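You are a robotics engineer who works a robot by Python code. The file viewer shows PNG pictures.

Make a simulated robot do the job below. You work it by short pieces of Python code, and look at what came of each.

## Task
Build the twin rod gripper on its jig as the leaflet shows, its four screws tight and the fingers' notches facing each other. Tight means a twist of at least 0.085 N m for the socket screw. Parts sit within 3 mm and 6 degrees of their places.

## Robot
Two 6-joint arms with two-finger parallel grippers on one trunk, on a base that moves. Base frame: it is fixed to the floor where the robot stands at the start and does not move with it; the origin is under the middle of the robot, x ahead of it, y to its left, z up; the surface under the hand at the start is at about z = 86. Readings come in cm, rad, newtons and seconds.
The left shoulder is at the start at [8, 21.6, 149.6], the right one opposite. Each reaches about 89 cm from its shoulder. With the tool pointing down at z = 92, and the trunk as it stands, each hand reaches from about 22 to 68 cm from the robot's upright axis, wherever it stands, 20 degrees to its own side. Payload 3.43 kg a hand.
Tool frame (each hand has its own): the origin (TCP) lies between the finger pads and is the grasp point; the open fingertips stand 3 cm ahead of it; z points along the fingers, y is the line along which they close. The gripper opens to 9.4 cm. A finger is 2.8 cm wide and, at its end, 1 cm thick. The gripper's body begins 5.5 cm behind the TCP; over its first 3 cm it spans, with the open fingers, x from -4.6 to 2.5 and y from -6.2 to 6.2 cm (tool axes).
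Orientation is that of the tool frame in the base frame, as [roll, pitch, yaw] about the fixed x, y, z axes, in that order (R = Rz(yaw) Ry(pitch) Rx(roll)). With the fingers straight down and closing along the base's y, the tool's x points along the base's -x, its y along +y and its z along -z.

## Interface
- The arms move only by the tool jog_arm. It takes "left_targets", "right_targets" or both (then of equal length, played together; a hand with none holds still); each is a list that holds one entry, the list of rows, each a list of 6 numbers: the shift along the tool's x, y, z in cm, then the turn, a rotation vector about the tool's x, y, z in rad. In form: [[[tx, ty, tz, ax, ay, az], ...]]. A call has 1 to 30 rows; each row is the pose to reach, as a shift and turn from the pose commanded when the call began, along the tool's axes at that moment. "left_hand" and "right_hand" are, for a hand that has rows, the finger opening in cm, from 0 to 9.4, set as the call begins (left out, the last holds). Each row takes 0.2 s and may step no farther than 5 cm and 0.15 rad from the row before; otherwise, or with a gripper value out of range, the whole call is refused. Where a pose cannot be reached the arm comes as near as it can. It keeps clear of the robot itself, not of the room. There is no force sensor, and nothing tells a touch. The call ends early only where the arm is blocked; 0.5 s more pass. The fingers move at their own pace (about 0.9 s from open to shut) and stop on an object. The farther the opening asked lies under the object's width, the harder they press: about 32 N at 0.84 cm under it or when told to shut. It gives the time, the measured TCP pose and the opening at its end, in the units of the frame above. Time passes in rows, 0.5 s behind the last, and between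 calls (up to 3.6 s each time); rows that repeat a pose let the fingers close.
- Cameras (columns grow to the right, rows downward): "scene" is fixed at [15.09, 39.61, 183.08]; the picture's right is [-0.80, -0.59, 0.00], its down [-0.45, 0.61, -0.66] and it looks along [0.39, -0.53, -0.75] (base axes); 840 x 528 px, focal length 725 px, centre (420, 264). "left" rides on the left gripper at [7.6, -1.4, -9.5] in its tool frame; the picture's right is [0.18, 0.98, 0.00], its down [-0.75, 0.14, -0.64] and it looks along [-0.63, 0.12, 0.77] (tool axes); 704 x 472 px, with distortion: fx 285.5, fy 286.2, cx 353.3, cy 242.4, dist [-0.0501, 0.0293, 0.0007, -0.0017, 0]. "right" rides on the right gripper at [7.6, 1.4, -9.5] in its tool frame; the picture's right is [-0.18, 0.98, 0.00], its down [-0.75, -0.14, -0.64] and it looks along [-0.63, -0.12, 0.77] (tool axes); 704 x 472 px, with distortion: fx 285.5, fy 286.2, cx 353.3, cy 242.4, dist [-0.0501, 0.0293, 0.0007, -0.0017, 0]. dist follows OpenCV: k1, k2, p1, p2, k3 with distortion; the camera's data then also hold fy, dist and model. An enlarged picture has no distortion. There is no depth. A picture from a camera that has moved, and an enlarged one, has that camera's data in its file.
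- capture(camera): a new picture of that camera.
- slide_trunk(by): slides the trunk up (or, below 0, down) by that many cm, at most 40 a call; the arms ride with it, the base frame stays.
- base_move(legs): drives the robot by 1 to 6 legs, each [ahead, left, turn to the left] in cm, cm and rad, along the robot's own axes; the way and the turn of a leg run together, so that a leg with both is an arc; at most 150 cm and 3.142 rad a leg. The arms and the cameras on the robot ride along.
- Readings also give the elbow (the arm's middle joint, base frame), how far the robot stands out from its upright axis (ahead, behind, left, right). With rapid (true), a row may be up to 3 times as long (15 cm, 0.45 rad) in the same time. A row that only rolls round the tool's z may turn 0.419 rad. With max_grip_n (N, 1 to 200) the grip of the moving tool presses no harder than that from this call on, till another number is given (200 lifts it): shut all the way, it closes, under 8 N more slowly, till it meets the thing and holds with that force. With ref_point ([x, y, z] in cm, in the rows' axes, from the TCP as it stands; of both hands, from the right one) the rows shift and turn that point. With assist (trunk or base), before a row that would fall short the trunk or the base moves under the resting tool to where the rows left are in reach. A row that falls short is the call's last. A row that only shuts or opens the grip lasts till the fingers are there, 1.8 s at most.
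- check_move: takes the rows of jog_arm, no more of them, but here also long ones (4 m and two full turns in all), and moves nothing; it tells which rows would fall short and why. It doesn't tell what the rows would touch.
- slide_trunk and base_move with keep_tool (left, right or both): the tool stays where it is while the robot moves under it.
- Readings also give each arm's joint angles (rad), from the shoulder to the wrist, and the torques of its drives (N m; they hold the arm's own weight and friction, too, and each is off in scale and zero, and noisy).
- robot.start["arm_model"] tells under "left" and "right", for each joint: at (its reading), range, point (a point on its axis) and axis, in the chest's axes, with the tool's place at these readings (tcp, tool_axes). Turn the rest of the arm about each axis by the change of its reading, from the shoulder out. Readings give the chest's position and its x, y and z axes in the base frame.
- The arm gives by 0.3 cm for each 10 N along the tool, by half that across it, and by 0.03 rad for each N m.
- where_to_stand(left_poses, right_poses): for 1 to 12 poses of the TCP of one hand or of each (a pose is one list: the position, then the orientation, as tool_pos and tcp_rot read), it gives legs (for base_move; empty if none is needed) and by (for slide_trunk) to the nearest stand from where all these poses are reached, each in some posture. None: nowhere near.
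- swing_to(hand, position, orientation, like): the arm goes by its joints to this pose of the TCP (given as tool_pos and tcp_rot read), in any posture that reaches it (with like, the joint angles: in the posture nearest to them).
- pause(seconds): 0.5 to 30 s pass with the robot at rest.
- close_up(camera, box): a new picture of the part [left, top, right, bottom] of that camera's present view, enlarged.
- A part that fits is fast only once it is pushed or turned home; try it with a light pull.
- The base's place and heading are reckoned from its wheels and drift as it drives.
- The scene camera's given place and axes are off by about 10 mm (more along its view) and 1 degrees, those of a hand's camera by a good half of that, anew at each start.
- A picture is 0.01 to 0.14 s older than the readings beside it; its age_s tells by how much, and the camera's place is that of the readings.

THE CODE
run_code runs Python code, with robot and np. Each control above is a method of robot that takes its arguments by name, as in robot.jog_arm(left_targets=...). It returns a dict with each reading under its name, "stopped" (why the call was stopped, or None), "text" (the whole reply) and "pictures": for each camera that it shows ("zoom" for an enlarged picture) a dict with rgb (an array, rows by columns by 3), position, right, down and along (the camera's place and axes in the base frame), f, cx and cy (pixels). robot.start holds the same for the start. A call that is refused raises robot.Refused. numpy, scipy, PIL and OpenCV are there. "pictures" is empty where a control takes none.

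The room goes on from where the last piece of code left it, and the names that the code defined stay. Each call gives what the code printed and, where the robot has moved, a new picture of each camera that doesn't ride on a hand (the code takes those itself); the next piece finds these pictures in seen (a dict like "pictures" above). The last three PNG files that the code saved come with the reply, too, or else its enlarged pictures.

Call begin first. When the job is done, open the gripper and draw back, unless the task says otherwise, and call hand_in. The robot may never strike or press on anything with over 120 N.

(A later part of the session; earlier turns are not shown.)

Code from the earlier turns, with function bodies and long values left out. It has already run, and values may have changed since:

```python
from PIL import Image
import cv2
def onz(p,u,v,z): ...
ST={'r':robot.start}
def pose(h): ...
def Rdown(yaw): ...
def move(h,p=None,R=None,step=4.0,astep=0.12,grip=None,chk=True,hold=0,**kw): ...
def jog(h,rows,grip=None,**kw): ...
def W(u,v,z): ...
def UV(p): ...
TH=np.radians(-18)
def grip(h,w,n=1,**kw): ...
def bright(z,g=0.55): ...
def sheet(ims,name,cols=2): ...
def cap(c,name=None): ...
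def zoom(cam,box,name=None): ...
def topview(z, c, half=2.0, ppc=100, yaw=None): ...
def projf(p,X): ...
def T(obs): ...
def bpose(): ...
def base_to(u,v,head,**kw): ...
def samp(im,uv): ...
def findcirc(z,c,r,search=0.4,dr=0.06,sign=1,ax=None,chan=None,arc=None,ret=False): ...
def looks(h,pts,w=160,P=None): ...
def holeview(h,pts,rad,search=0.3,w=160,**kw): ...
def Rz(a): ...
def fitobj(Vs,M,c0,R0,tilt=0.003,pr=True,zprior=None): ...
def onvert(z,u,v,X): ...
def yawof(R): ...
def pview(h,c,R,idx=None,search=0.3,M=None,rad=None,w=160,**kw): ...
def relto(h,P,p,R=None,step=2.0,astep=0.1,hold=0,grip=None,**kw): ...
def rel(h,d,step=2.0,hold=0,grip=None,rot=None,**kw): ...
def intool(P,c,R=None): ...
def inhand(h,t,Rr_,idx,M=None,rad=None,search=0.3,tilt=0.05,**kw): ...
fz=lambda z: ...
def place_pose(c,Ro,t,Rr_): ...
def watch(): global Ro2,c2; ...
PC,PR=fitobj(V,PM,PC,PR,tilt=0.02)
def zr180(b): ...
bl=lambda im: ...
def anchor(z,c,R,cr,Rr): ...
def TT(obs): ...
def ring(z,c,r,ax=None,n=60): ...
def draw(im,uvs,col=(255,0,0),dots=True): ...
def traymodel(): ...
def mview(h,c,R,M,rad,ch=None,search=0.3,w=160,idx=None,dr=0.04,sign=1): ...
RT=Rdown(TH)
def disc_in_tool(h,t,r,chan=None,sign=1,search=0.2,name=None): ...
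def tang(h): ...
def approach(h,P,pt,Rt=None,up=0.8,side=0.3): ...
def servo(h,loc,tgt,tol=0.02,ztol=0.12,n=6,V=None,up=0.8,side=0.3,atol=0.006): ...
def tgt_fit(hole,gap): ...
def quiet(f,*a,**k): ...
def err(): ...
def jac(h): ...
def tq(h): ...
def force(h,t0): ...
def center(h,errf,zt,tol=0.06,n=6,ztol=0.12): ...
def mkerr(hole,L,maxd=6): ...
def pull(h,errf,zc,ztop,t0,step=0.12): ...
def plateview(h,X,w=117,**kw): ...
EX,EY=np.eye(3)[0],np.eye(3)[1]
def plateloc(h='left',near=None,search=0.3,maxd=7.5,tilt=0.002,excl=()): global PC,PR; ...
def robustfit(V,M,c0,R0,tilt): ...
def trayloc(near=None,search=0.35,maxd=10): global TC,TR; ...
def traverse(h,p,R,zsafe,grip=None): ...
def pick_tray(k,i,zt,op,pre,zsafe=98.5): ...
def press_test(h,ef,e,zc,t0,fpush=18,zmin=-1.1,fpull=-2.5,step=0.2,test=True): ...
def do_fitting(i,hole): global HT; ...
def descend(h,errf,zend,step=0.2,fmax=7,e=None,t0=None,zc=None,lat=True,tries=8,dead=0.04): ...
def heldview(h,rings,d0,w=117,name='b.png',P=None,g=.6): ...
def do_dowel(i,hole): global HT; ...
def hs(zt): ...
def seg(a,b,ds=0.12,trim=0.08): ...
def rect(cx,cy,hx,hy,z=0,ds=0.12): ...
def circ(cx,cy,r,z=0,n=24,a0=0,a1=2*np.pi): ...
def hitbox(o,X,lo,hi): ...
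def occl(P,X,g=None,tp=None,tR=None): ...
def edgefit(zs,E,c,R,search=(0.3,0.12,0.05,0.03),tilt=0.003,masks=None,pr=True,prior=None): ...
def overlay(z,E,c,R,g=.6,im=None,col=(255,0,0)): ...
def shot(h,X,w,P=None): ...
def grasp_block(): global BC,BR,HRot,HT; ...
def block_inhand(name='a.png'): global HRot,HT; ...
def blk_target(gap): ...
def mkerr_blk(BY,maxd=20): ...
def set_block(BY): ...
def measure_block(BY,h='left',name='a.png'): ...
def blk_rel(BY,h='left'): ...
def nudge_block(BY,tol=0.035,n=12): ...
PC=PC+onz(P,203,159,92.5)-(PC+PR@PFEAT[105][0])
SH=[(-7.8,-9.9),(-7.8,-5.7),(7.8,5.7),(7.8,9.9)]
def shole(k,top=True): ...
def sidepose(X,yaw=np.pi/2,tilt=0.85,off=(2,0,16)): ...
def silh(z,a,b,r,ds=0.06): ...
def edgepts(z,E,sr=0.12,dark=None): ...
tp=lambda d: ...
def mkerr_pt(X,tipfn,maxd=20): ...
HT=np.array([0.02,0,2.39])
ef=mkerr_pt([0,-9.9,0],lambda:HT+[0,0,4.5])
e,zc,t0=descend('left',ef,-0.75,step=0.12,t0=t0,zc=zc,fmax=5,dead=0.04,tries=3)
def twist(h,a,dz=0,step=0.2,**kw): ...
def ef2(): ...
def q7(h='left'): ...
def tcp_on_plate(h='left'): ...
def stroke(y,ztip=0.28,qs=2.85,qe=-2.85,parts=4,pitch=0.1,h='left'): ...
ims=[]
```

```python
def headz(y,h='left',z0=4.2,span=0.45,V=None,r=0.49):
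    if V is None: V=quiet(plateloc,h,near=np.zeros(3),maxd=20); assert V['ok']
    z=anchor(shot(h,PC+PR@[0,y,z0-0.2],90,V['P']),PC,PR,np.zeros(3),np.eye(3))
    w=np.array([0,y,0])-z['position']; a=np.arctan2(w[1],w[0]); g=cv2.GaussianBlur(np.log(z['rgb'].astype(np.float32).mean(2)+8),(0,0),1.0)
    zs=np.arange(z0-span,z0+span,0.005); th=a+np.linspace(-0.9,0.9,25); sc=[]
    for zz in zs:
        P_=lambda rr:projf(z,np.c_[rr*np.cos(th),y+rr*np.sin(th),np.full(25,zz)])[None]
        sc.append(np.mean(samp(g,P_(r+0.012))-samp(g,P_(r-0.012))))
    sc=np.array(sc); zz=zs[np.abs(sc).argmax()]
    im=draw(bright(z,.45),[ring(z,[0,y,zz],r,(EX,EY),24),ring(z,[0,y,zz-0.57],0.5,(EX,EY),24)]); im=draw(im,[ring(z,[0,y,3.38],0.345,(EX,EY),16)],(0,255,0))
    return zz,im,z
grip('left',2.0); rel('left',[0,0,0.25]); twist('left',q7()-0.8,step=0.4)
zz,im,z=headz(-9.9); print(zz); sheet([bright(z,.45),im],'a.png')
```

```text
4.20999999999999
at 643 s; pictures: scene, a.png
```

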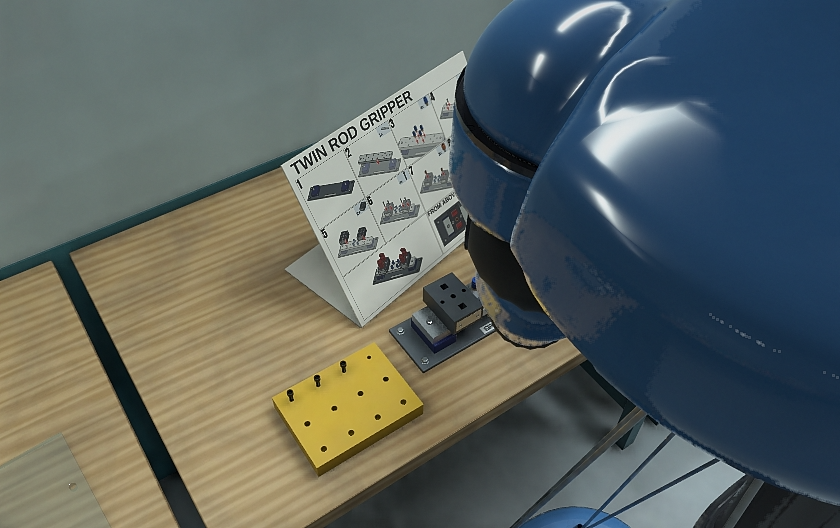

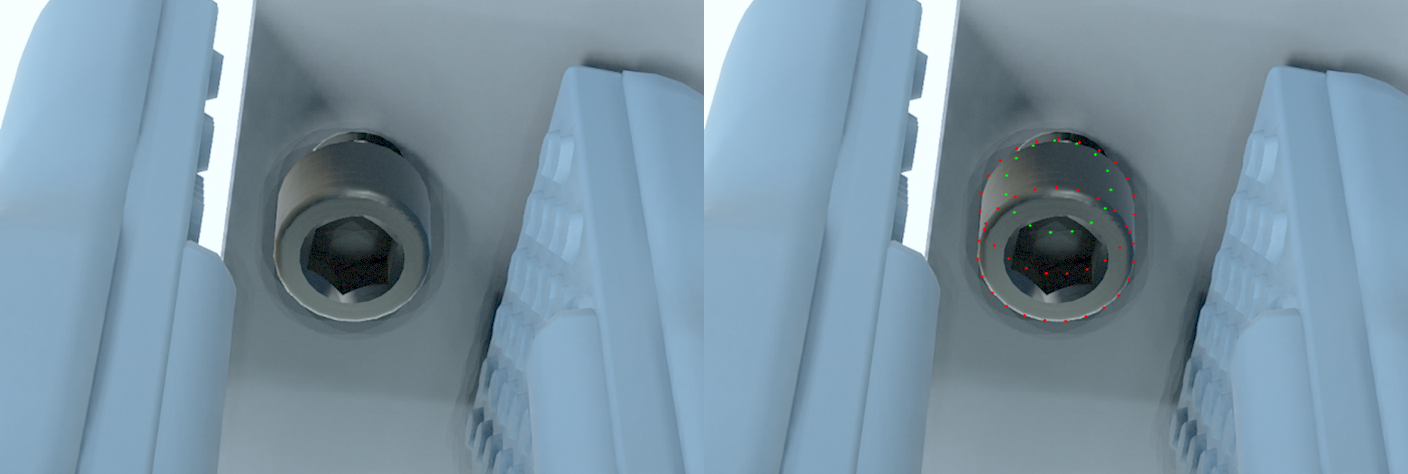

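```python
def prep(y,ztip=0.28,h='left',qlook=None):
    if ST['r'][h+'_grip_width']<1.8: grip(h,2.0); rel(h,[0,0,0.25])
    p,R=pose(h); a=(yawof(R@np.diag([-1.,1,-1]))-TH); ql=ST['r'][h+'_joint angles'][0]*(-1 if h=='left' else 1)
    twist(h,q7(h)-ql,step=0.4)
    for k in range(4):
        t,V=tcp_on_plate(h); d=np.array([0,y,3.38+0.3+ztip])-t
        if np.hypot(*d[:2])<0.08 and abs(d[2])<0.07: break
        if k<3: rel(h,PR@(d*[.7,.7,1 if k==0 else .7]),hold=2)
    zz,im,z=headz(y,h,V=V); ims.append(im); print('head %.3f'%zz,'off',d.round(2)); return zz
def turn(y,qs=2.85,qe=-2.85,parts=4,adv=0.085,h='left',vis=True):
    twist(h,q7(h)-qs,step=0.4); t0=tq(h); g=(grip(h,1.4),grip(h,0)); out=[]
    for k in range(parts):
        a=(qs-qe)/parts; twist(h,a,adv/parts,step=0.25); t=tcp_on_plate(h)[0] if vis else None
        out.append('z %s Fz %.1f tq7 %.2f'%('-' if t is None else '%.3f'%(t[2]-3.68),force(h,t0)[2],tq(h)[5]))
    print('  ',g,'|',' | '.join(out))
ims=[]
zz=prep(-9.9)
for k in range(4):
    turn(-9.9); z2=prep(-9.9)
    if zz-z2<0.03: break
    zz=z2
sheet(ims[-4:],'a.png')
```

```text
head 4.210 off [ 0.04 -0.04 -0.  ]
   (1.38, 0.84) | z 0.255 Fz 0.2 tq7 0.13 | z 0.238 Fz -1.1 tq7 0.10 | z - Fz 1.2 tq7 0.02 | z 0.179 Fz 1.0 tq7 0.02
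head 4.125 off [ 0.03 -0.04  0.01]
   (1.45, 0.9) | z 0.309 Fz 1.1 tq7 0.08 | z 0.283 Fz 0.9 tq7 0.06 | z - Fz 0.5 tq7 0.06 | z 0.234 Fz 3.3 tq7 0.07
head 4.030 off [-0.04 -0.03 -0.04]
   (1.34, 0.88) | z 0.287 Fz -2.8 tq7 0.05 | z 0.274 Fz -0.1 tq7 0.13 | z - Fz -2.5 tq7 0.07 | z 0.247 Fz -2.1 tq7 0.02
head 3.945 off [-0.03  0.01 -0.06]
   (1.6, 0.81) | z 0.360 Fz 2.7 tq7 0.03 | z 0.341 Fz 2.1 tq7 0.09 | z - Fz 2.5 tq7 -0.08 | z 0.355 Fz 4.5 tq7 -0.01
head 3.940 off [0.04 0.05 0.02]
at 704 s; pictures: scene, a.png
```

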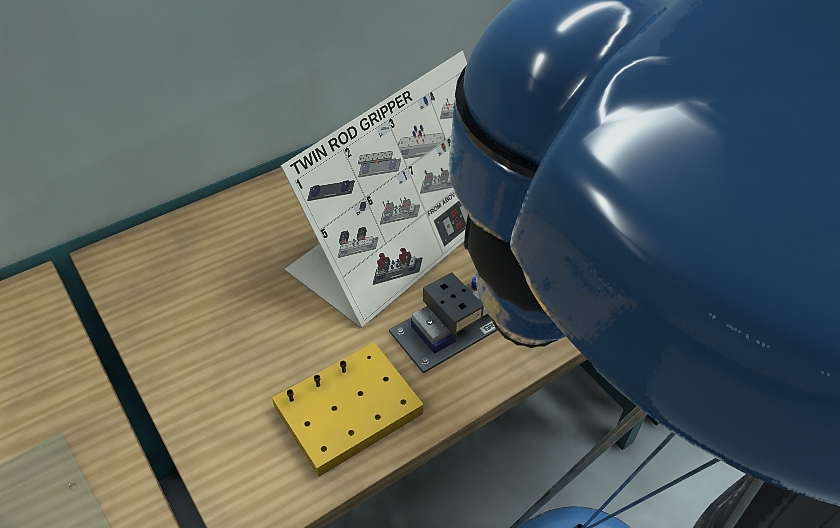

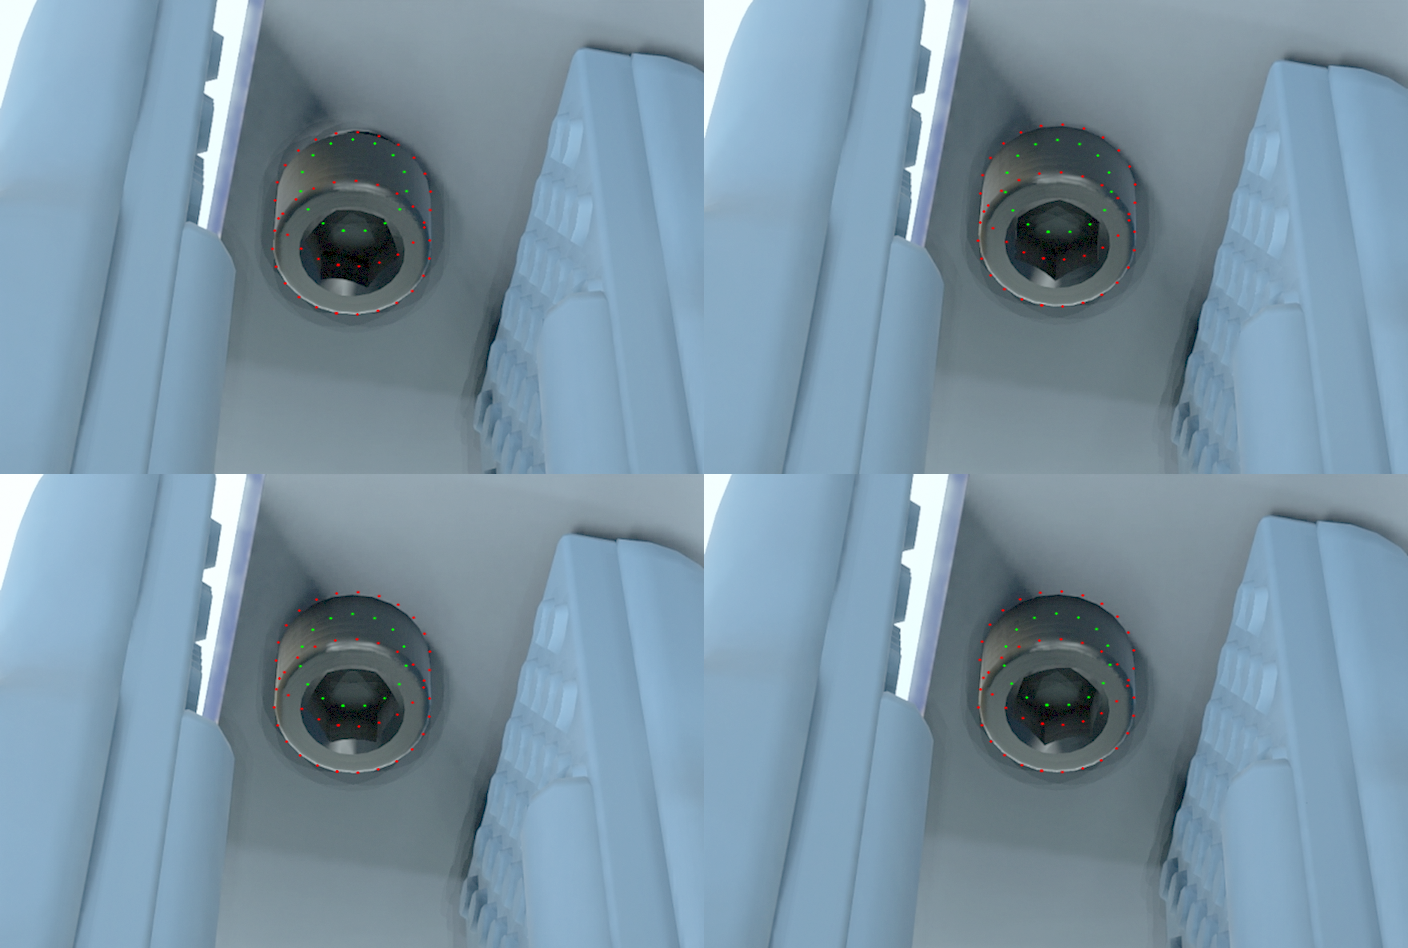

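```python
def fetch_screw(i):
    global HT
    rel('left',[0,0,2.0]); p,R=pose('left'); r=move('left',[p[0],p[1],101],RT,astep=0.14)
    r=move('left',W(54,0,101),RT); r=move('left',W(56,14,100),RT)
    t0_=pick_tray('s',i,2.35,2.8,1.5,zsafe=96)
    rel('left',[0,0,0.6],step=0.15); rel('left',[0,0,3.4],step=0.3,hold=2)
    HT=np.array([t0_[0],0,t0_[2]]); P=cap('left'); X=P['tp']+P['tR']@(HT+[0,0,4.38]); z=shot('left',X,117,P)
    o=findcirc(z,X,0.29,0.2,dr=0.01,ax=(P['tR'][:,0],P['tR'][:,1]),arc=(-1.3,1.3)); t=intool(P,o['X']); print('tip',t,o['r'],o['inl'],'pre',t0_)
    assert np.abs(t[:2]-HT[:2]).max()<0.2
    HT=np.array([t[0],t[1],t0_[2]]); heldview('left',[(0,0.5),(4.38,0.29)],2.2,g=.5,P=P)
def start_screw(k):
    global ef
    y=SH[k][1]
    p,R=pose('left'); move('left',[p[0],p[1],102.3],RT,step=2)
    r=move('left',W(55,0,102.3),RT); r=move('left',np.r_[(PC+PR@shole(k))[:2],102.3],RT,hold=3)
    ef=mkerr_pt(shole(k),lambda:HT+[0,0,4.5])
    e=center('left',ef,0.3,tol=0.065)
    e,zc,t0=descend('left',ef,-0.5,step=0.2,e=e,fmax=5); assert e[2]-zc<0.3
    ef=mkerr_pt([0,y,0],lambda:HT+[0,0,4.5]); zc+=3.38
    e,zc,t0=descend('left',ef,0.35,step=0.5,t0=t0,zc=zc,fmax=5,dead=0.08); assert e[2]-zc<0.3
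    e,zc,t0=descend('left',ef,-0.3,step=0.13,e=e,t0=t0,zc=zc,fmax=5,dead=0.065,tries=2)
    a=q7()+2.85; twist('left',a,a/2/np.pi*0.1); print('after first turn',ef2(),force('left',t0).round(1))
def run_down(k,n=7):
    global ims
    y=SH[k][1]; ims=[]; zz=prep(y)
    for j in range(n):
        turn(y,vis=False,adv=0.085 if zz>3.99 else 0.02); z2=prep(y)
        if zz-z2<0.04: break
        zz=z2
    sheet([ims[0],ims[-1]],'a.png')
fetch_screw(1); start_screw(1)
```

```text
seen [(('d', 3), 0.86), (('f', 0), 1.0), (('f', 1), 1.0), (('f', 2), 1.0), (('f', 3), 1.0), (('s', 0), 1.0)]
  obj [54.324 16.821 90.708] yaw -1.19 n 6 max 0.001
  off [0.084 0.01  0.555]
  off [-0.024 -0.16  -0.086]
  off [-0.045 -0.023 -0.004]
top in tool [-0.039  0.025  2.342]
grip 1.49 0.82
tip [-0.042 -0.009  6.722] 0.2906289599621593 1.0 pre [-0.039  0.025  2.342]
  off [-0.413 -0.438  1.563]
  off [-0.005  0.157  0.306]
  off [0.093 0.076 0.375]
  off [0.088 0.073 0.377]
  off [ 0.043 -0.015  0.331]
  cmd 0.13 [-0.005  0.012  0.165] lag 0.03 F [-0.   0.   0.1]
  cmd -0.07 [ 0.081  0.072 -0.018] lag 0.05 F [-0.5  0.1  0.2]
  cmd -0.27 [ 0.025 -0.001 -0.264] lag 0.00 F [ 0.1 -0.2  0.3]
  cmd -0.47 [ 0.026 -0.007 -0.405] lag 0.06 F [-0.1  0.2  0. ]
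  cmd -0.50 [ 0.084  0.046 -0.426] lag 0.07 F [-0.7 -0.3  0.2]
  cmd 2.38 [ 0.028 -0.03   2.582] lag 0.20 F [-0.9  0.   0.7]
  cmd 1.88 [-0.038 -0.023  1.926] lag 0.05 F [-0.1  0.2 -0.1]
  cmd 1.38 [0.026 0.052 1.505] lag 0.13 F [ 0.1 -0.4 -0.3]
  cmd 0.88 [-0.049  0.006  0.928] lag 0.05 F [-0.1  0.4  0.1]
  cmd 0.38 [0.048 0.056 0.441] lag 0.06 F [-0.4  0.2  0.9]
  cmd 0.35 [-0.074  0.016  0.401] lag 0.05 F [ 0.1 -0.1  0.3]
  cmd 0.22 [-0.075  0.015  0.37 ] lag 0.15 F [-0.3  0.3  0.3]
  cmd 0.09 [ 0.04  -0.067  0.195] lag 0.10 F [-0.4  0.   1.1]
  cmd -0.04 [-0.04   0.001  0.141] lag 0.18 F [ 0.8 -0.9  0.8]
  cmd -0.17 [-0.012 -0.034 -0.024] lag 0.15 F [ 0.4 -0.1  4. ]
  cmd -0.30 [-0.012 -0.032 -0.029] lag 0.27 F [ 0.8 -0.2  7.7]
after first turn [ 0.017 -0.018 -0.095] [-1.9 -0.6  5.7]
at 742 s; pictures: scene, b.png
```

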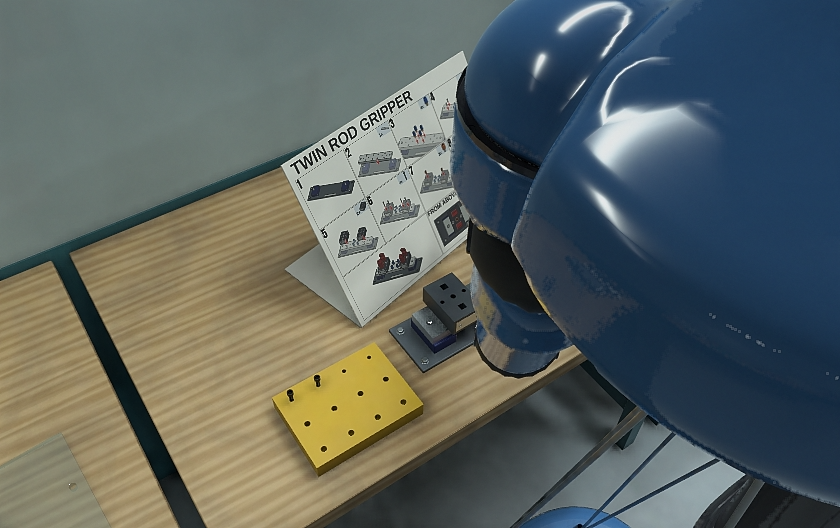

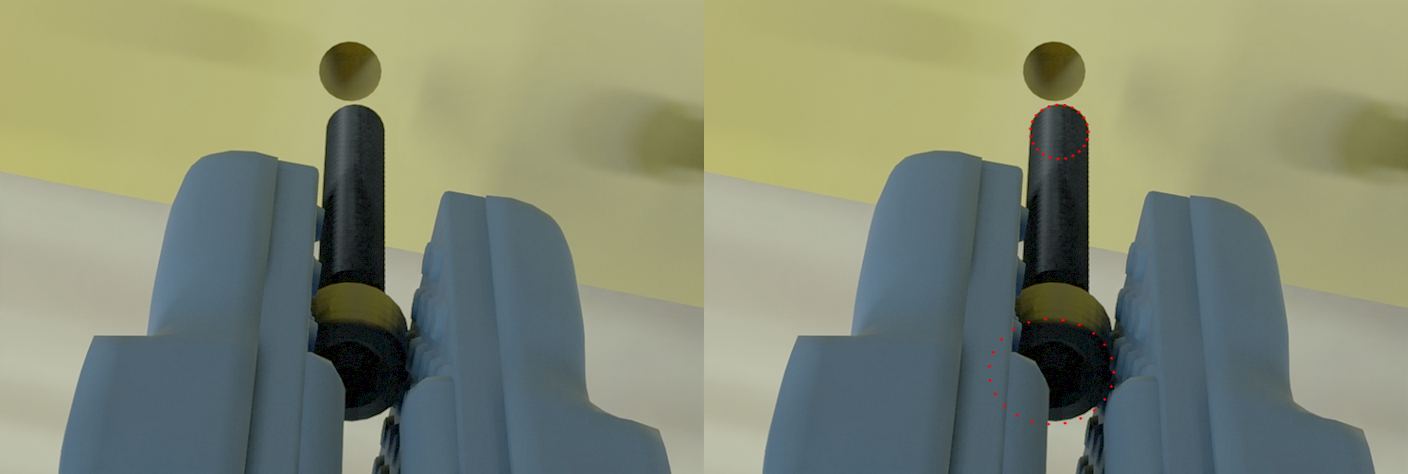

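```python
run_down(1)
```

```text
head 4.385 off [ 0.05 -0.04  0.02]
   (1.42, 0.88) | z - Fz -2.3 tq7 0.06 | z - Fz -2.3 tq7 0.09 | z - Fz 0.4 tq7 0.08 | z - Fz -2.4 tq7 0.04
head 4.295 off [-0.05  0.02  0.06]
   (1.35, 0.89) | z - Fz 0.9 tq7 0.05 | z - Fz -2.8 tq7 0.06 | z - Fz 0.5 tq7 0.05 | z - Fz 0.4 tq7 0.06
head 4.215 off [-0.07  0.03  0.01]
   (1.35, 0.86) | z - Fz 0.8 tq7 0.09 | z - Fz 2.7 tq7 0.06 | z - Fz 1.0 tq7 0.02 | z - Fz 1.0 tq7 0.07
head 4.120 off [0.   0.04 0.03]
   (1.45, 0.87) | z - Fz 0.7 tq7 0.07 | z - Fz -1.0 tq7 0.12 | z - Fz -1.0 tq7 0.08 | z - Fz 0.0 tq7 0.06
head 4.020 off [-0.01  0.03  0.01]
   (1.37, 0.85) | z - Fz -0.1 tq7 0.04 | z - Fz -0.6 tq7 0.07 | z - Fz -0.5 tq7 0.01 | z - Fz 0.2 tq7 -0.06
head 3.945 off [0.04 0.01 0.03]
   (1.36, 0.87) | z - Fz -0.3 tq7 0.03 | z - Fz -0.1 tq7 -0.01 | z - Fz 0.1 tq7 0.02 | z - Fz 0.2 tq7 0.05
head 3.945 off [0.05 0.05 0.02]
at 835 s; pictures: scene, a.png
```

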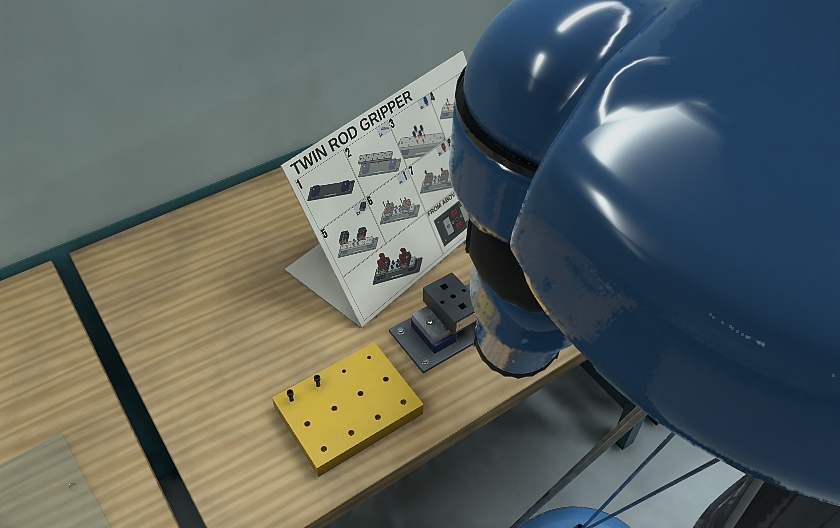

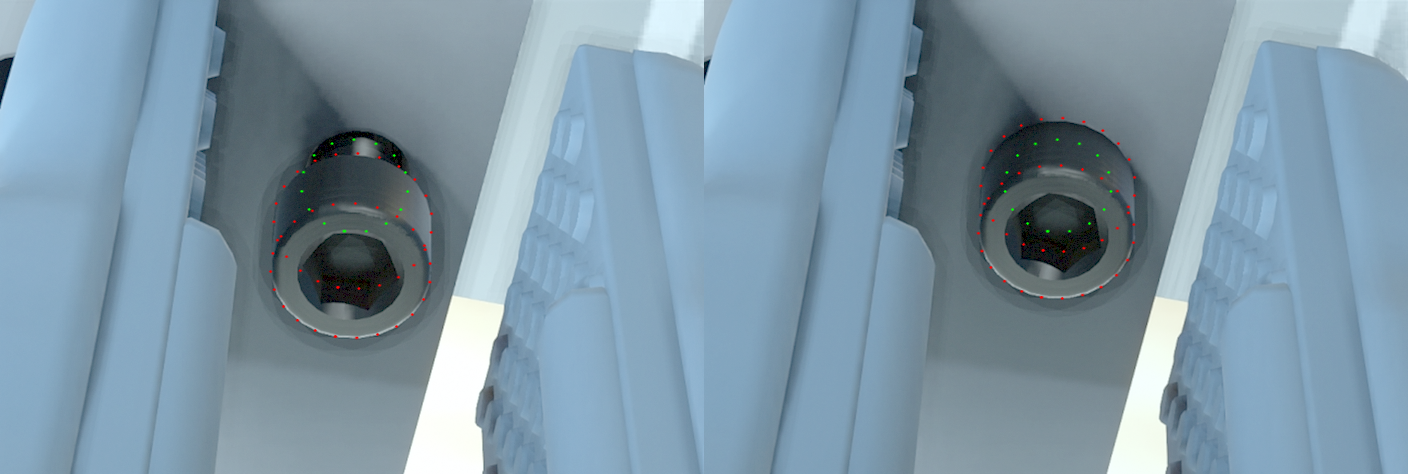

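```python
fetch_screw(2); start_screw(2)
```

```text
seen [(('f', 0), 1.0), (('f', 1), 1.0), (('f', 2), 1.0), (('f', 3), 1.0), (('s', 0), 1.0), (('s', 1), 1.0)]
  obj [54.369 16.815 90.65 ] yaw -1.30 n 6 max 0.001
  off [-0.036 -0.051  0.383]
  off [-0.007 -0.071 -0.006]
  off [-0.029  0.066 -0.028]
  off [-0.029  0.063 -0.025]
top in tool [-0.029 -0.061  2.326]
grip 1.46 0.84
tip [-0.029 -0.09   6.706] 0.2925990076273478 1.0 pre [-0.029 -0.061  2.326]
  off [ 0.067 -0.004  1.445]
  off [-0.012  0.044  0.413]
  cmd 0.21 [-0.236  0.089  0.351] lag 0.14 F [ 0.1  0.1 -0.3]
  cmd 0.01 [-0.152 -0.028  0.125] lag 0.11 F [0.  0.2 0.4]
  cmd -0.19 [-0.055  0.069 -0.053] lag 0.13 F [-0.6  0.4  0.1]
  cmd -0.39 [ 0.037  0.09  -0.184] lag 0.20 F [0.2 0.3 0.3]
  cmd -0.50 [-0.097  0.068 -0.335] lag 0.16 F [ 0.1  0.3 -0.6]
  cmd 2.38 [-0.095  0.049  2.472] lag 0.09 F [ 1.  -0.  -1.2]
  cmd 1.88 [ 0.046 -0.02   2.071] lag 0.19 F [-0.3  0.4  1.1]
  cmd 1.38 [ 0.016 -0.098  1.518] lag 0.14 F [ 0.1  0.3 -0.6]
  cmd 0.88 [0.036 0.042 1.069] lag 0.19 F [ 0.4  0.1 -0.7]
  cmd 0.38 [0.067 0.05  0.434] lag 0.05 F [ 0.3 -1.1 -0.5]
  cmd 0.35 [0.073 0.054 0.491] lag 0.14 F [ 0.5 -0.3 -1.2]
  cmd 0.22 [-0.056  0.034  0.358] lag 0.14 F [ 0.2  0.3 -0.5]
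  cmd 0.09 [ 0.015 -0.024  0.205] lag 0.11 F [-0.1  0.2 -1.1]
  cmd -0.04 [-0.024  0.015  0.189] lag 0.23 F [-0.5  0.5  0.3]
  cmd -0.17 [ 0.003 -0.044  0.033] lag 0.20 F [-0.2 -0.4  0. ]
  cmd -0.30 [-0.015 -0.078 -0.065] lag 0.24 F [-0.6  0.1  0.6]
after first turn [ 0.038  0.096 -0.132] [-1.6 -1.8  2.1]
at 871 s; pictures: scene, b.png
```

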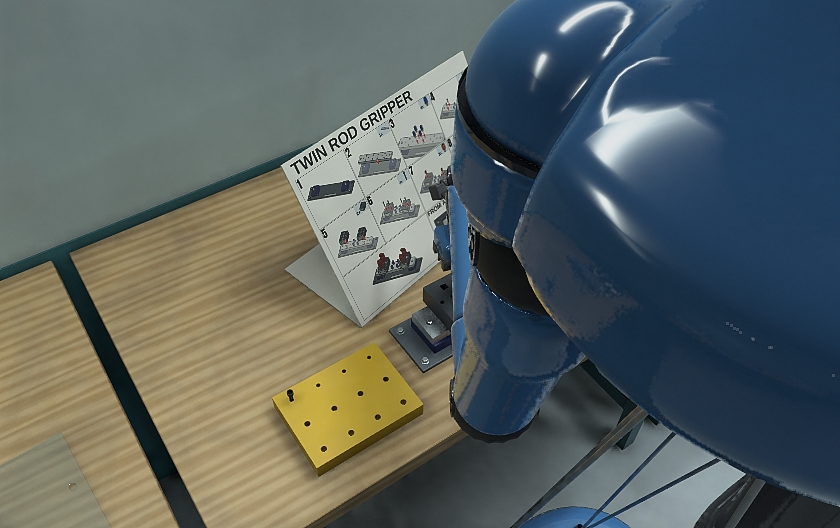

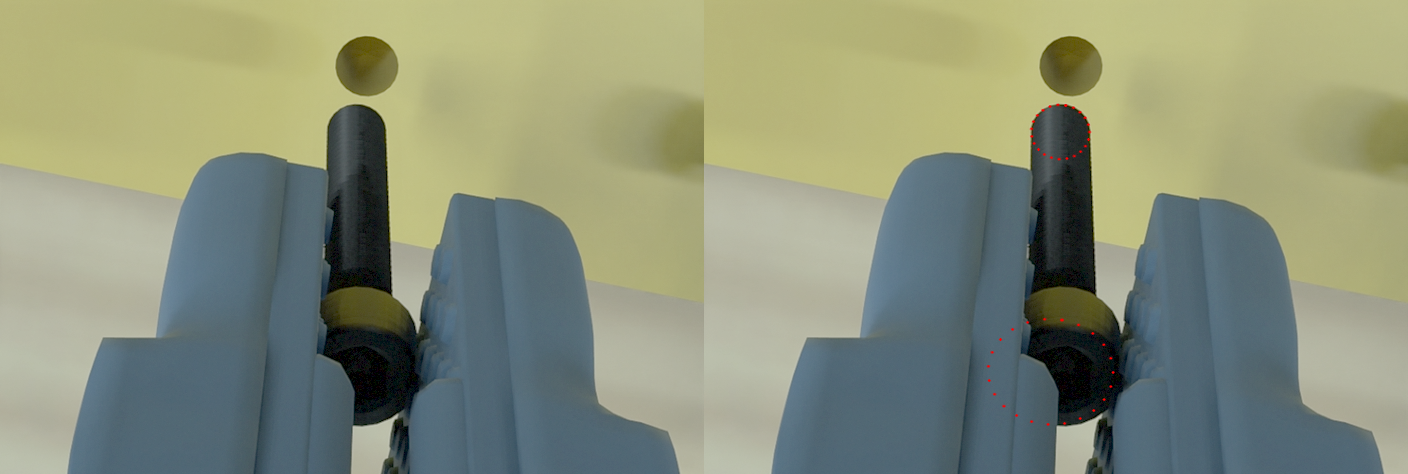

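```python
run_down(2)
```

```text
head 4.390 off [ 0.02 -0.04 -0.04]
   (1.43, 0.88) | z - Fz -2.4 tq7 0.07 | z - Fz 0.4 tq7 0.08 | z - Fz -1.5 tq7 0.06 | z - Fz -1.7 tq7 0.07
head 4.300 off [-0.05 -0.04 -0.03]
   (1.38, 0.83) | z - Fz -2.7 tq7 0.04 | z - Fz -2.7 tq7 0.11 | z - Fz -3.2 tq7 0.05 | z - Fz -4.2 tq7 0.06
head 4.210 off [0.05 0.   0.05]
   (1.44, 0.88) | z - Fz 0.5 tq7 0.18 | z - Fz -0.3 tq7 0.09 | z - Fz 0.0 tq7 0.04 | z - Fz -0.6 tq7 0.09
head 4.120 off [-0.02 -0.05 -0.02]
   (1.36, 0.89) | z - Fz 1.5 tq7 0.03 | z - Fz 0.4 tq7 0.06 | z - Fz 3.2 tq7 -0.01 | z - Fz 1.1 tq7 0.07
head 4.025 off [-0.04 -0.06 -0.06]
   (1.36, 0.83) | z - Fz 0.3 tq7 0.02 | z - Fz -1.5 tq7 0.08 | z - Fz -0.4 tq7 0.03 | z - Fz -0.2 tq7 -0.01
head 3.945 off [0.06 0.05 0.02]
   (1.35, 0.86) | z - Fz 1.0 tq7 -0.05 | z - Fz 3.6 tq7 0.03 | z - Fz 0.5 tq7 0.09 | z - Fz -0.3 tq7 -0.03
head 3.945 off [ 0.03  0.04 -0.06]
at 962 s; pictures: scene, a.png
```

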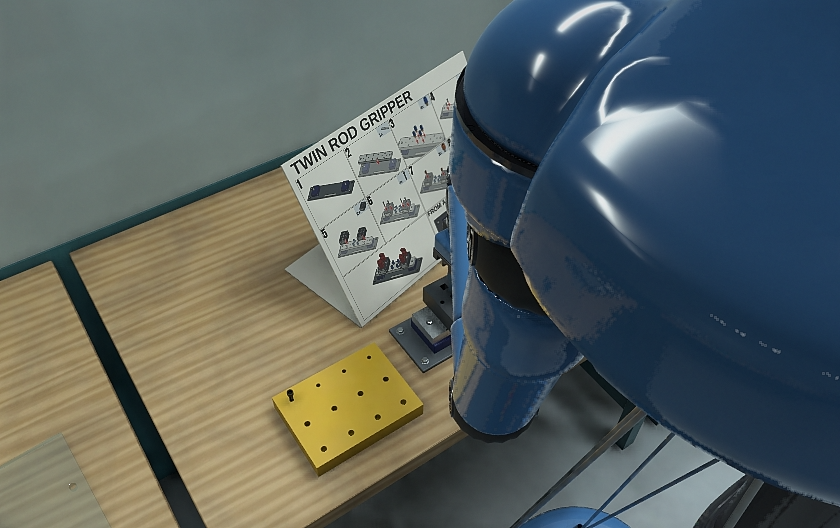

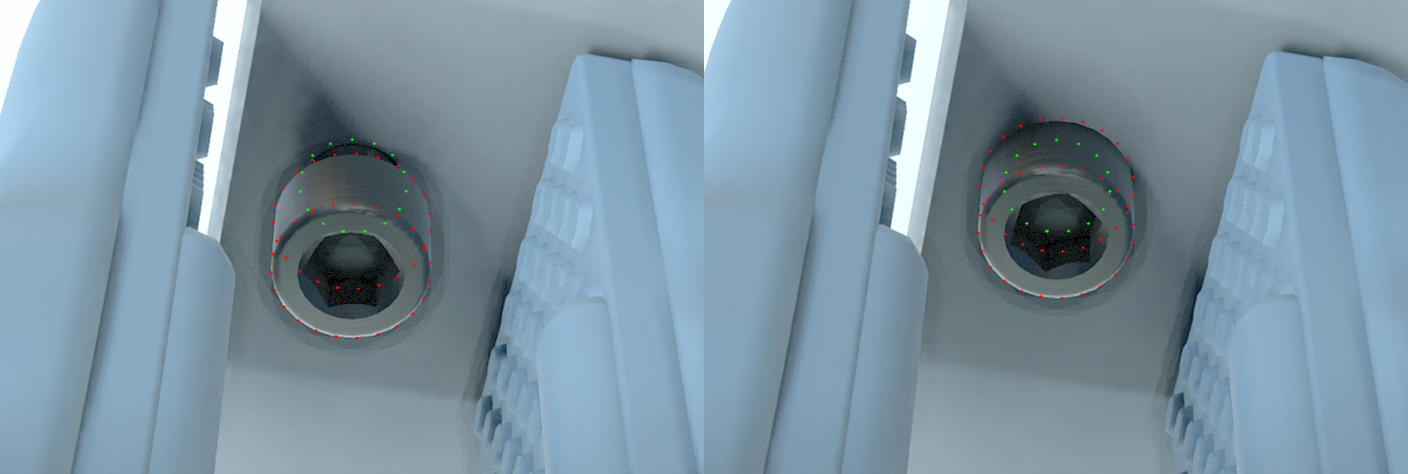

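```python
fetch_screw(3); start_screw(3)
```

```text
seen [(('f', 1), 1.0), (('f', 2), 1.0), (('f', 3), 1.0), (('s', 0), 1.0), (('s', 1), 1.0), (('s', 2), 1.0)]
  obj [54.334 16.898 90.691] yaw -1.21 n 6 max 0.002
  off [-0.014  0.07   0.601]
  off [-0.034 -0.01  -0.025]
top in tool [-0.048  0.01   2.329]
grip 1.55 0.83
tip [-0.024 -0.039  6.709] 0.2928167384439931 1.0 pre [-0.048  0.01   2.329]
  off [ 0.118 -0.191  1.598]
  off [ 0.112 -0.159  0.414]
  off [ 0.048 -0.111  0.286]
  off [-0.038 -0.132  0.242]
  off [-0.067  0.012  0.262]
  off [0.004 0.087 0.22 ]
  off* [-0.058 -0.068  0.3  ]
  cmd 0.10 [-0.005 -0.091  0.07 ] lag -0.03 F [ 0.7 -0.4  0.2]
  cmd -0.10 [-0.007  0.057 -0.085] lag 0.02 F [-0.2 -0.2  0.8]
  cmd -0.30 [-0.014 -0.042 -0.324] lag -0.02 F [ 0.7 -0.4 -0.5]
  cmd -0.50 [-0.089  0.011 -0.457] lag 0.04 F [ 0.6 -0.3 -0.2]
  cmd 2.38 [-0.077  0.045  2.306] lag -0.07 F [-0.1 -0.1  0.4]
  cmd 1.88 [ 0.051 -0.017  1.892] lag 0.01 F [ 0.5 -0.7  0.1]
  cmd 1.38 [ 0.03  -0.054  1.274] lag -0.11 F [ 0.6 -0.1  0.1]
  cmd 0.88 [-0.009 -0.021  0.82 ] lag -0.06 F [ 0.6 -0.4  0.6]
  cmd 0.38 [ 0.027 -0.101  0.378] lag -0.00 F [1.4 0.2 0.4]
  cmd 0.35 [ 0.073 -0.034  0.333] lag -0.02 F [ 0.1 -0.4  0.1]
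  cmd 0.22 [ 0.012 -0.015  0.104] lag -0.12 F [ 0.6 -0.5 -0.7]
  cmd 0.09 [-0.017 -0.013  0.098] lag 0.01 F [ 0.9 -1.7 -0.4]
  cmd -0.04 [-0.014 -0.05  -0.073] lag -0.03 F [ 1.2 -2.1  2.7]
  cmd -0.17 [-0.014 -0.054 -0.086] lag 0.08 F [ 0.1 -4.5  4.5]
  cmd -0.30 [-0.012 -0.053 -0.08 ] lag 0.22 F [-0.1 -3.3  6.7]
after first turn [ 0.038  0.036 -0.151] [-0.8 -2.   7.5]
at 998 s; pictures: scene, b.png
```

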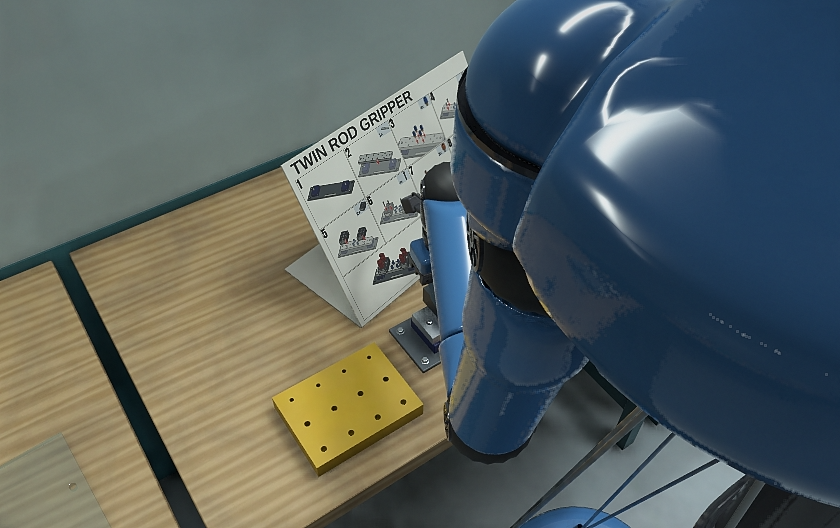

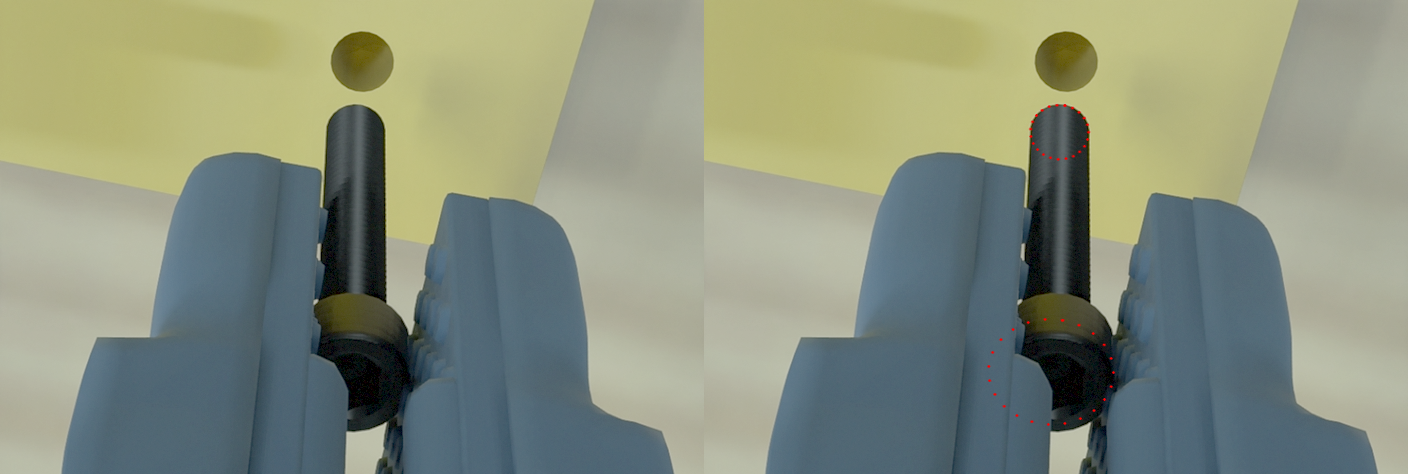

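```python
run_down(3)
rel('left',[0,0,3.5]); r=move('left',W(53,14,101),RT,grip=9.4,astep=0.14)
r=move('right',W(66,-40,99),RT,grip=9.4,hold=2)
P=cap('right','b.png'); zk1=shot('right',W(69,-38,87.5),230,P); Image.fromarray(bright(zk1,.7)).save('c.png')
```

```text
head 4.385 off [ 0.01 -0.11  0.01]
   (1.45, 0.88) | z - Fz 0.3 tq7 0.08 | z - Fz -0.2 tq7 0.06 | z - Fz -0.8 tq7 0.05 | z - Fz -0.8 tq7 0.08
head 4.295 off [0.01 0.   0.03]
   (1.37, 0.88) | z - Fz 1.3 tq7 0.04 | z - Fz -2.3 tq7 0.07 | z - Fz 0.6 tq7 0.08 | z - Fz 0.7 tq7 0.10
head 4.205 off [ 0.    0.03 -0.03]
   (1.34, 0.87) | z - Fz 0.8 tq7 0.07 | z - Fz 0.1 tq7 0.08 | z - Fz 3.7 tq7 0.05 | z - Fz 2.9 tq7 0.05
head 4.120 off [-0.    0.06 -0.02]
   (1.46, 0.87) | z - Fz -1.5 tq7 0.07 | z - Fz -0.1 tq7 0.08 | z - Fz -2.9 tq7 0.07 | z - Fz -1.9 tq7 0.05
head 4.025 off [ 0.01  0.05 -0.01]
   (1.35, 0.84) | z - Fz -2.7 tq7 0.09 | z - Fz -1.8 tq7 0.09 | z - Fz -2.3 tq7 0.04 | z - Fz -2.4 tq7 -0.02
head 3.950 off [-0.04 -0.06 -0.01]
   (1.44, 0.88) | z - Fz 0.5 tq7 0.00 | z - Fz 0.0 tq7 0.09 | z - Fz -1.0 tq7 0.00 | z - Fz -0.2 tq7 0.01
head 3.940 off [-0.11 -0.1  -0.02]
at 1094 s; pictures: scene, a.png, b.png, c.png
```

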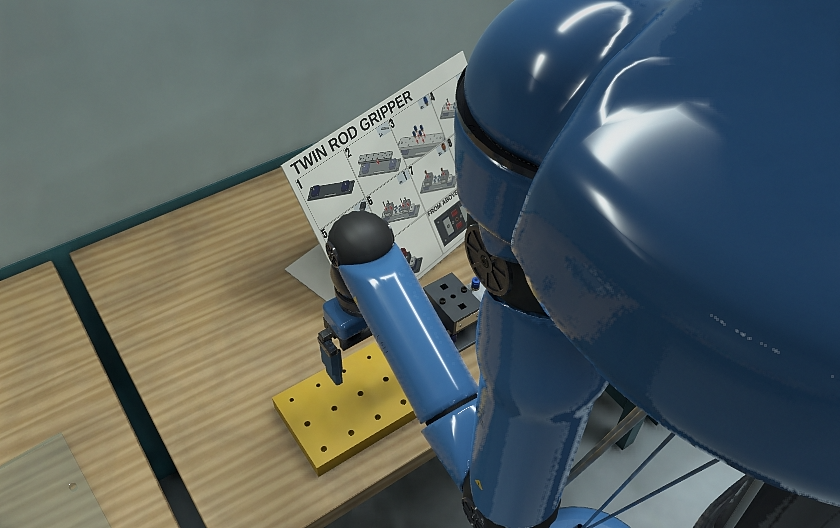

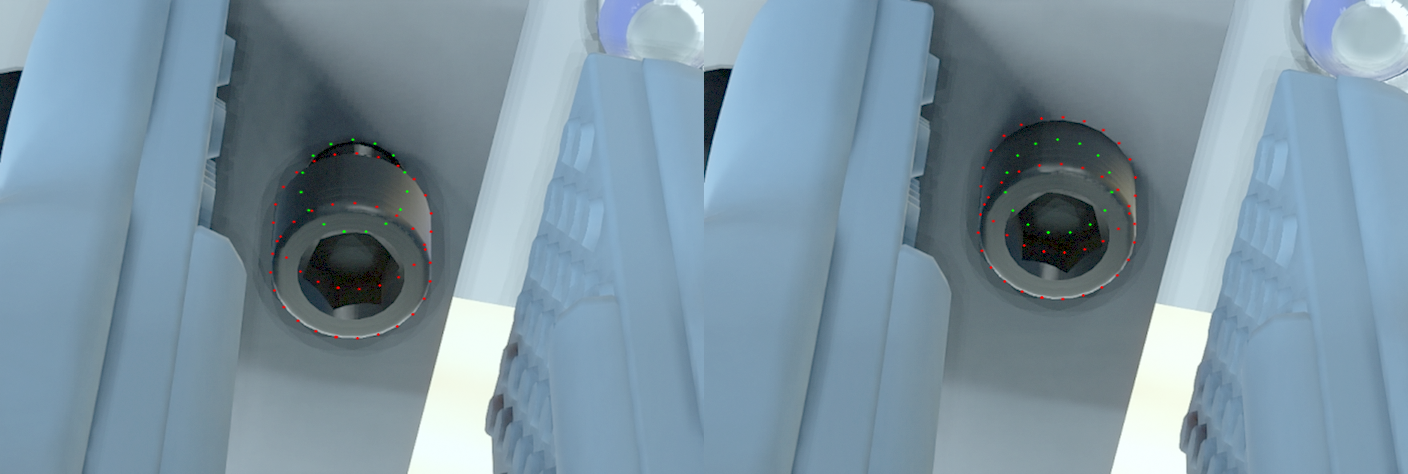

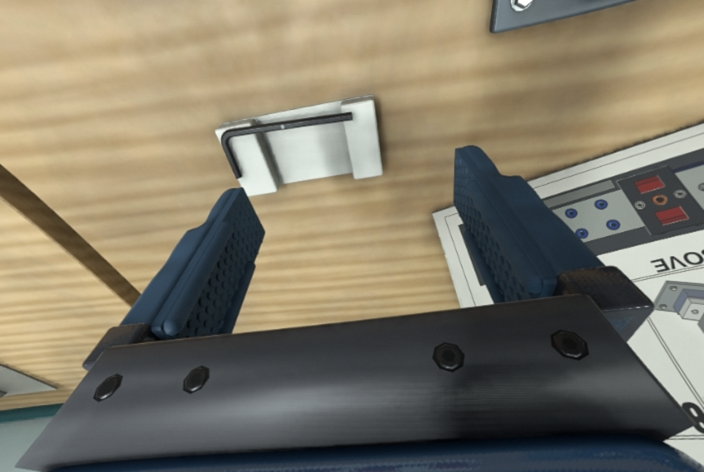

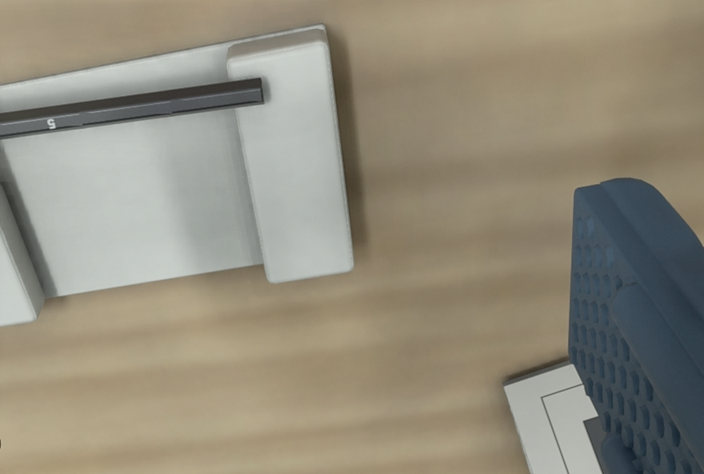

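```python
KX=onz(P,290,130,88); print(UV(KX))
zk1=shot('right',KX,200,P)
r=move('right',W(60,-44,96.5+1.5),RT,hold=3); zk2=shot('right',KX,200)
r=move('right',W(68,-44,97),Rdown(TH+np.pi/2),astep=0.14,hold=3); zk3=shot('right',KX,220)
sheet([bright(z,.6) for z in (zk1,zk2,zk3)],'a.png')
```

```text
[ 64.961 -43.73   88.   ]
at 1098 s; pictures: scene, a.png
```

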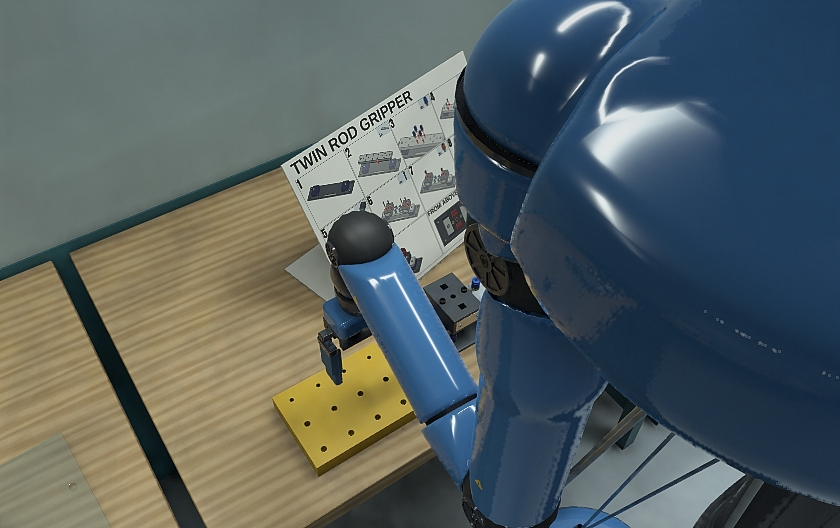

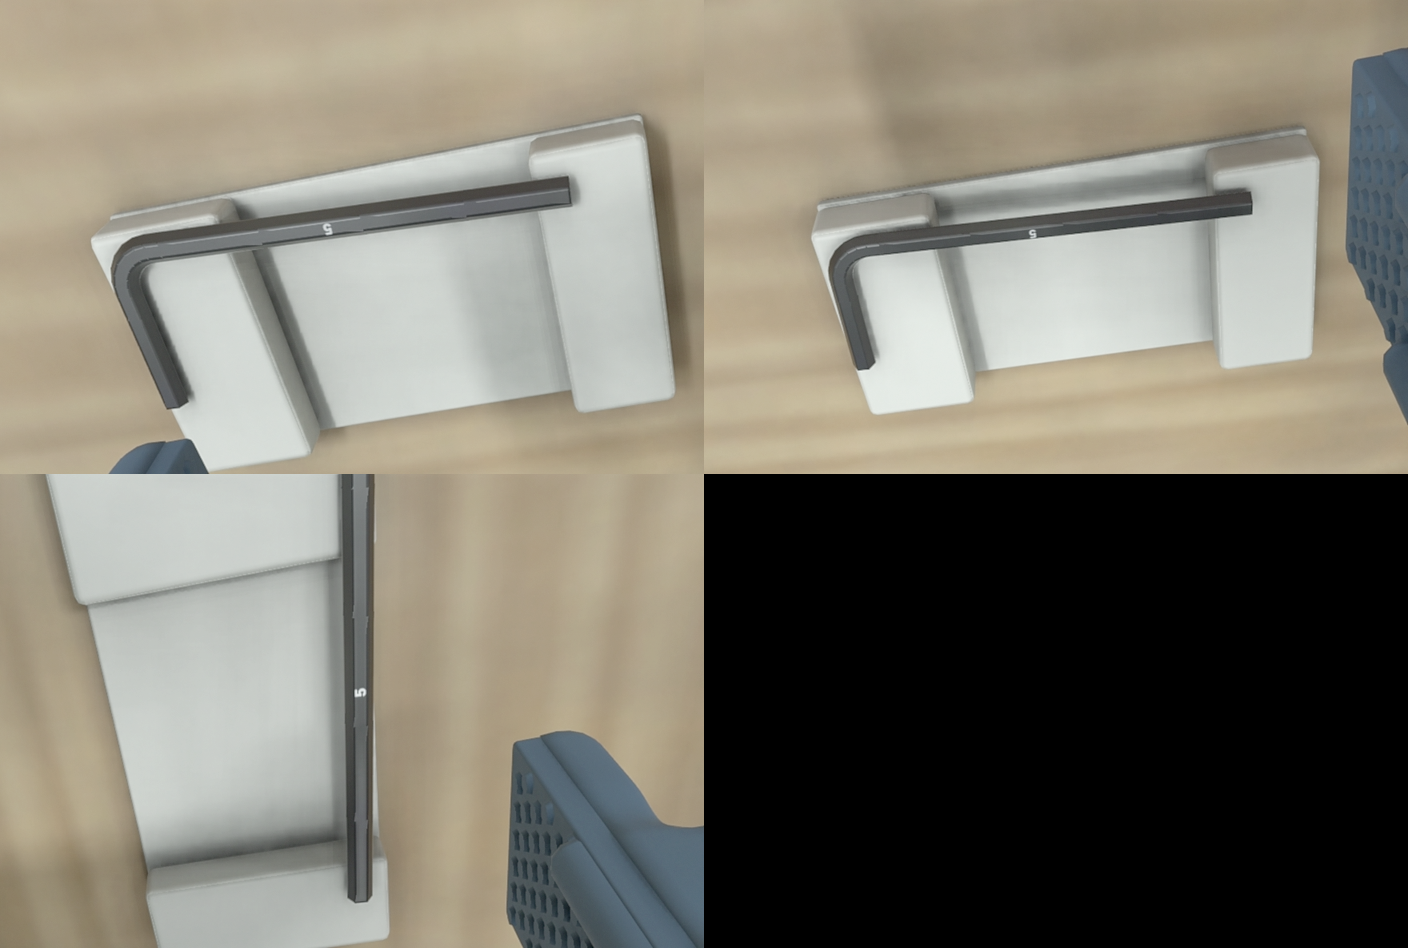

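```python
K5=T([(zk1,327,229),(zk2,1033-704,233),(zk3,360,692-474)])
KE=T([(zk1,570,197),(zk2,1252-704,209),(zk3,359,902-474)])
KS=T([(zk1,174,408),(zk2,864-704,369)])
print('support inner far corners'); A1=T([(zk1,311,455),(zk2,974-704,401),(zk3,78,602-474)]); A2=T([(zk1,578,411),(zk2,1222-704,367),(zk3,147,894-474)])
print('base far edge at supports'); T([(zk1,570,390),(zk2,1216-704,341),(zk3,148,870-474)])
zt=K5[2]
for n,(z,u,v) in dict(e1=(zk1,570,197),f1=(zk1,327,229),b1=(zk1,165,253),s1=(zk1,174,408),s2=(zk1,128,290),e2=(zk2,548,209),f2=(zk2,329,233),s3=(zk2,160,369),s4=(zk2,139,285)).items(): print(n,UV(onz(z,u,v,zt)))
```

```text
[ 64.679 -44.153  88.041] [0.031, 0.008, 0.024]
[ 65.044 -39.402  87.983] [0.034, 0.01, 0.028]
[ 67.654 -48.864  88.049] [0.019, 0.019]
support inner far corners
[ 69.697 -46.588  87.431] [0.019, 0.025, 0.015]
[ 69.832 -40.196  87.412] [0.038, 0.014, 0.029]
base far edge at supports
[ 69.788 -40.278  86.437] [0.113, 0.09, 0.071]
e1 [ 64.992 -39.404  88.041]
f1 [ 64.649 -44.161  88.041]
b1 [ 64.46  -47.472  88.041]
s1 [ 67.644 -48.849  88.041]
s2 [ 65.004 -48.554  88.041]
e2 [ 65.018 -39.416  88.041]
f2 [ 64.689 -44.152  88.041]
s3 [ 67.678 -48.884  88.041]
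s4 [ 65.198 -48.659  88.041]
at 1098 s; pictures: none, as the robot has not moved
```

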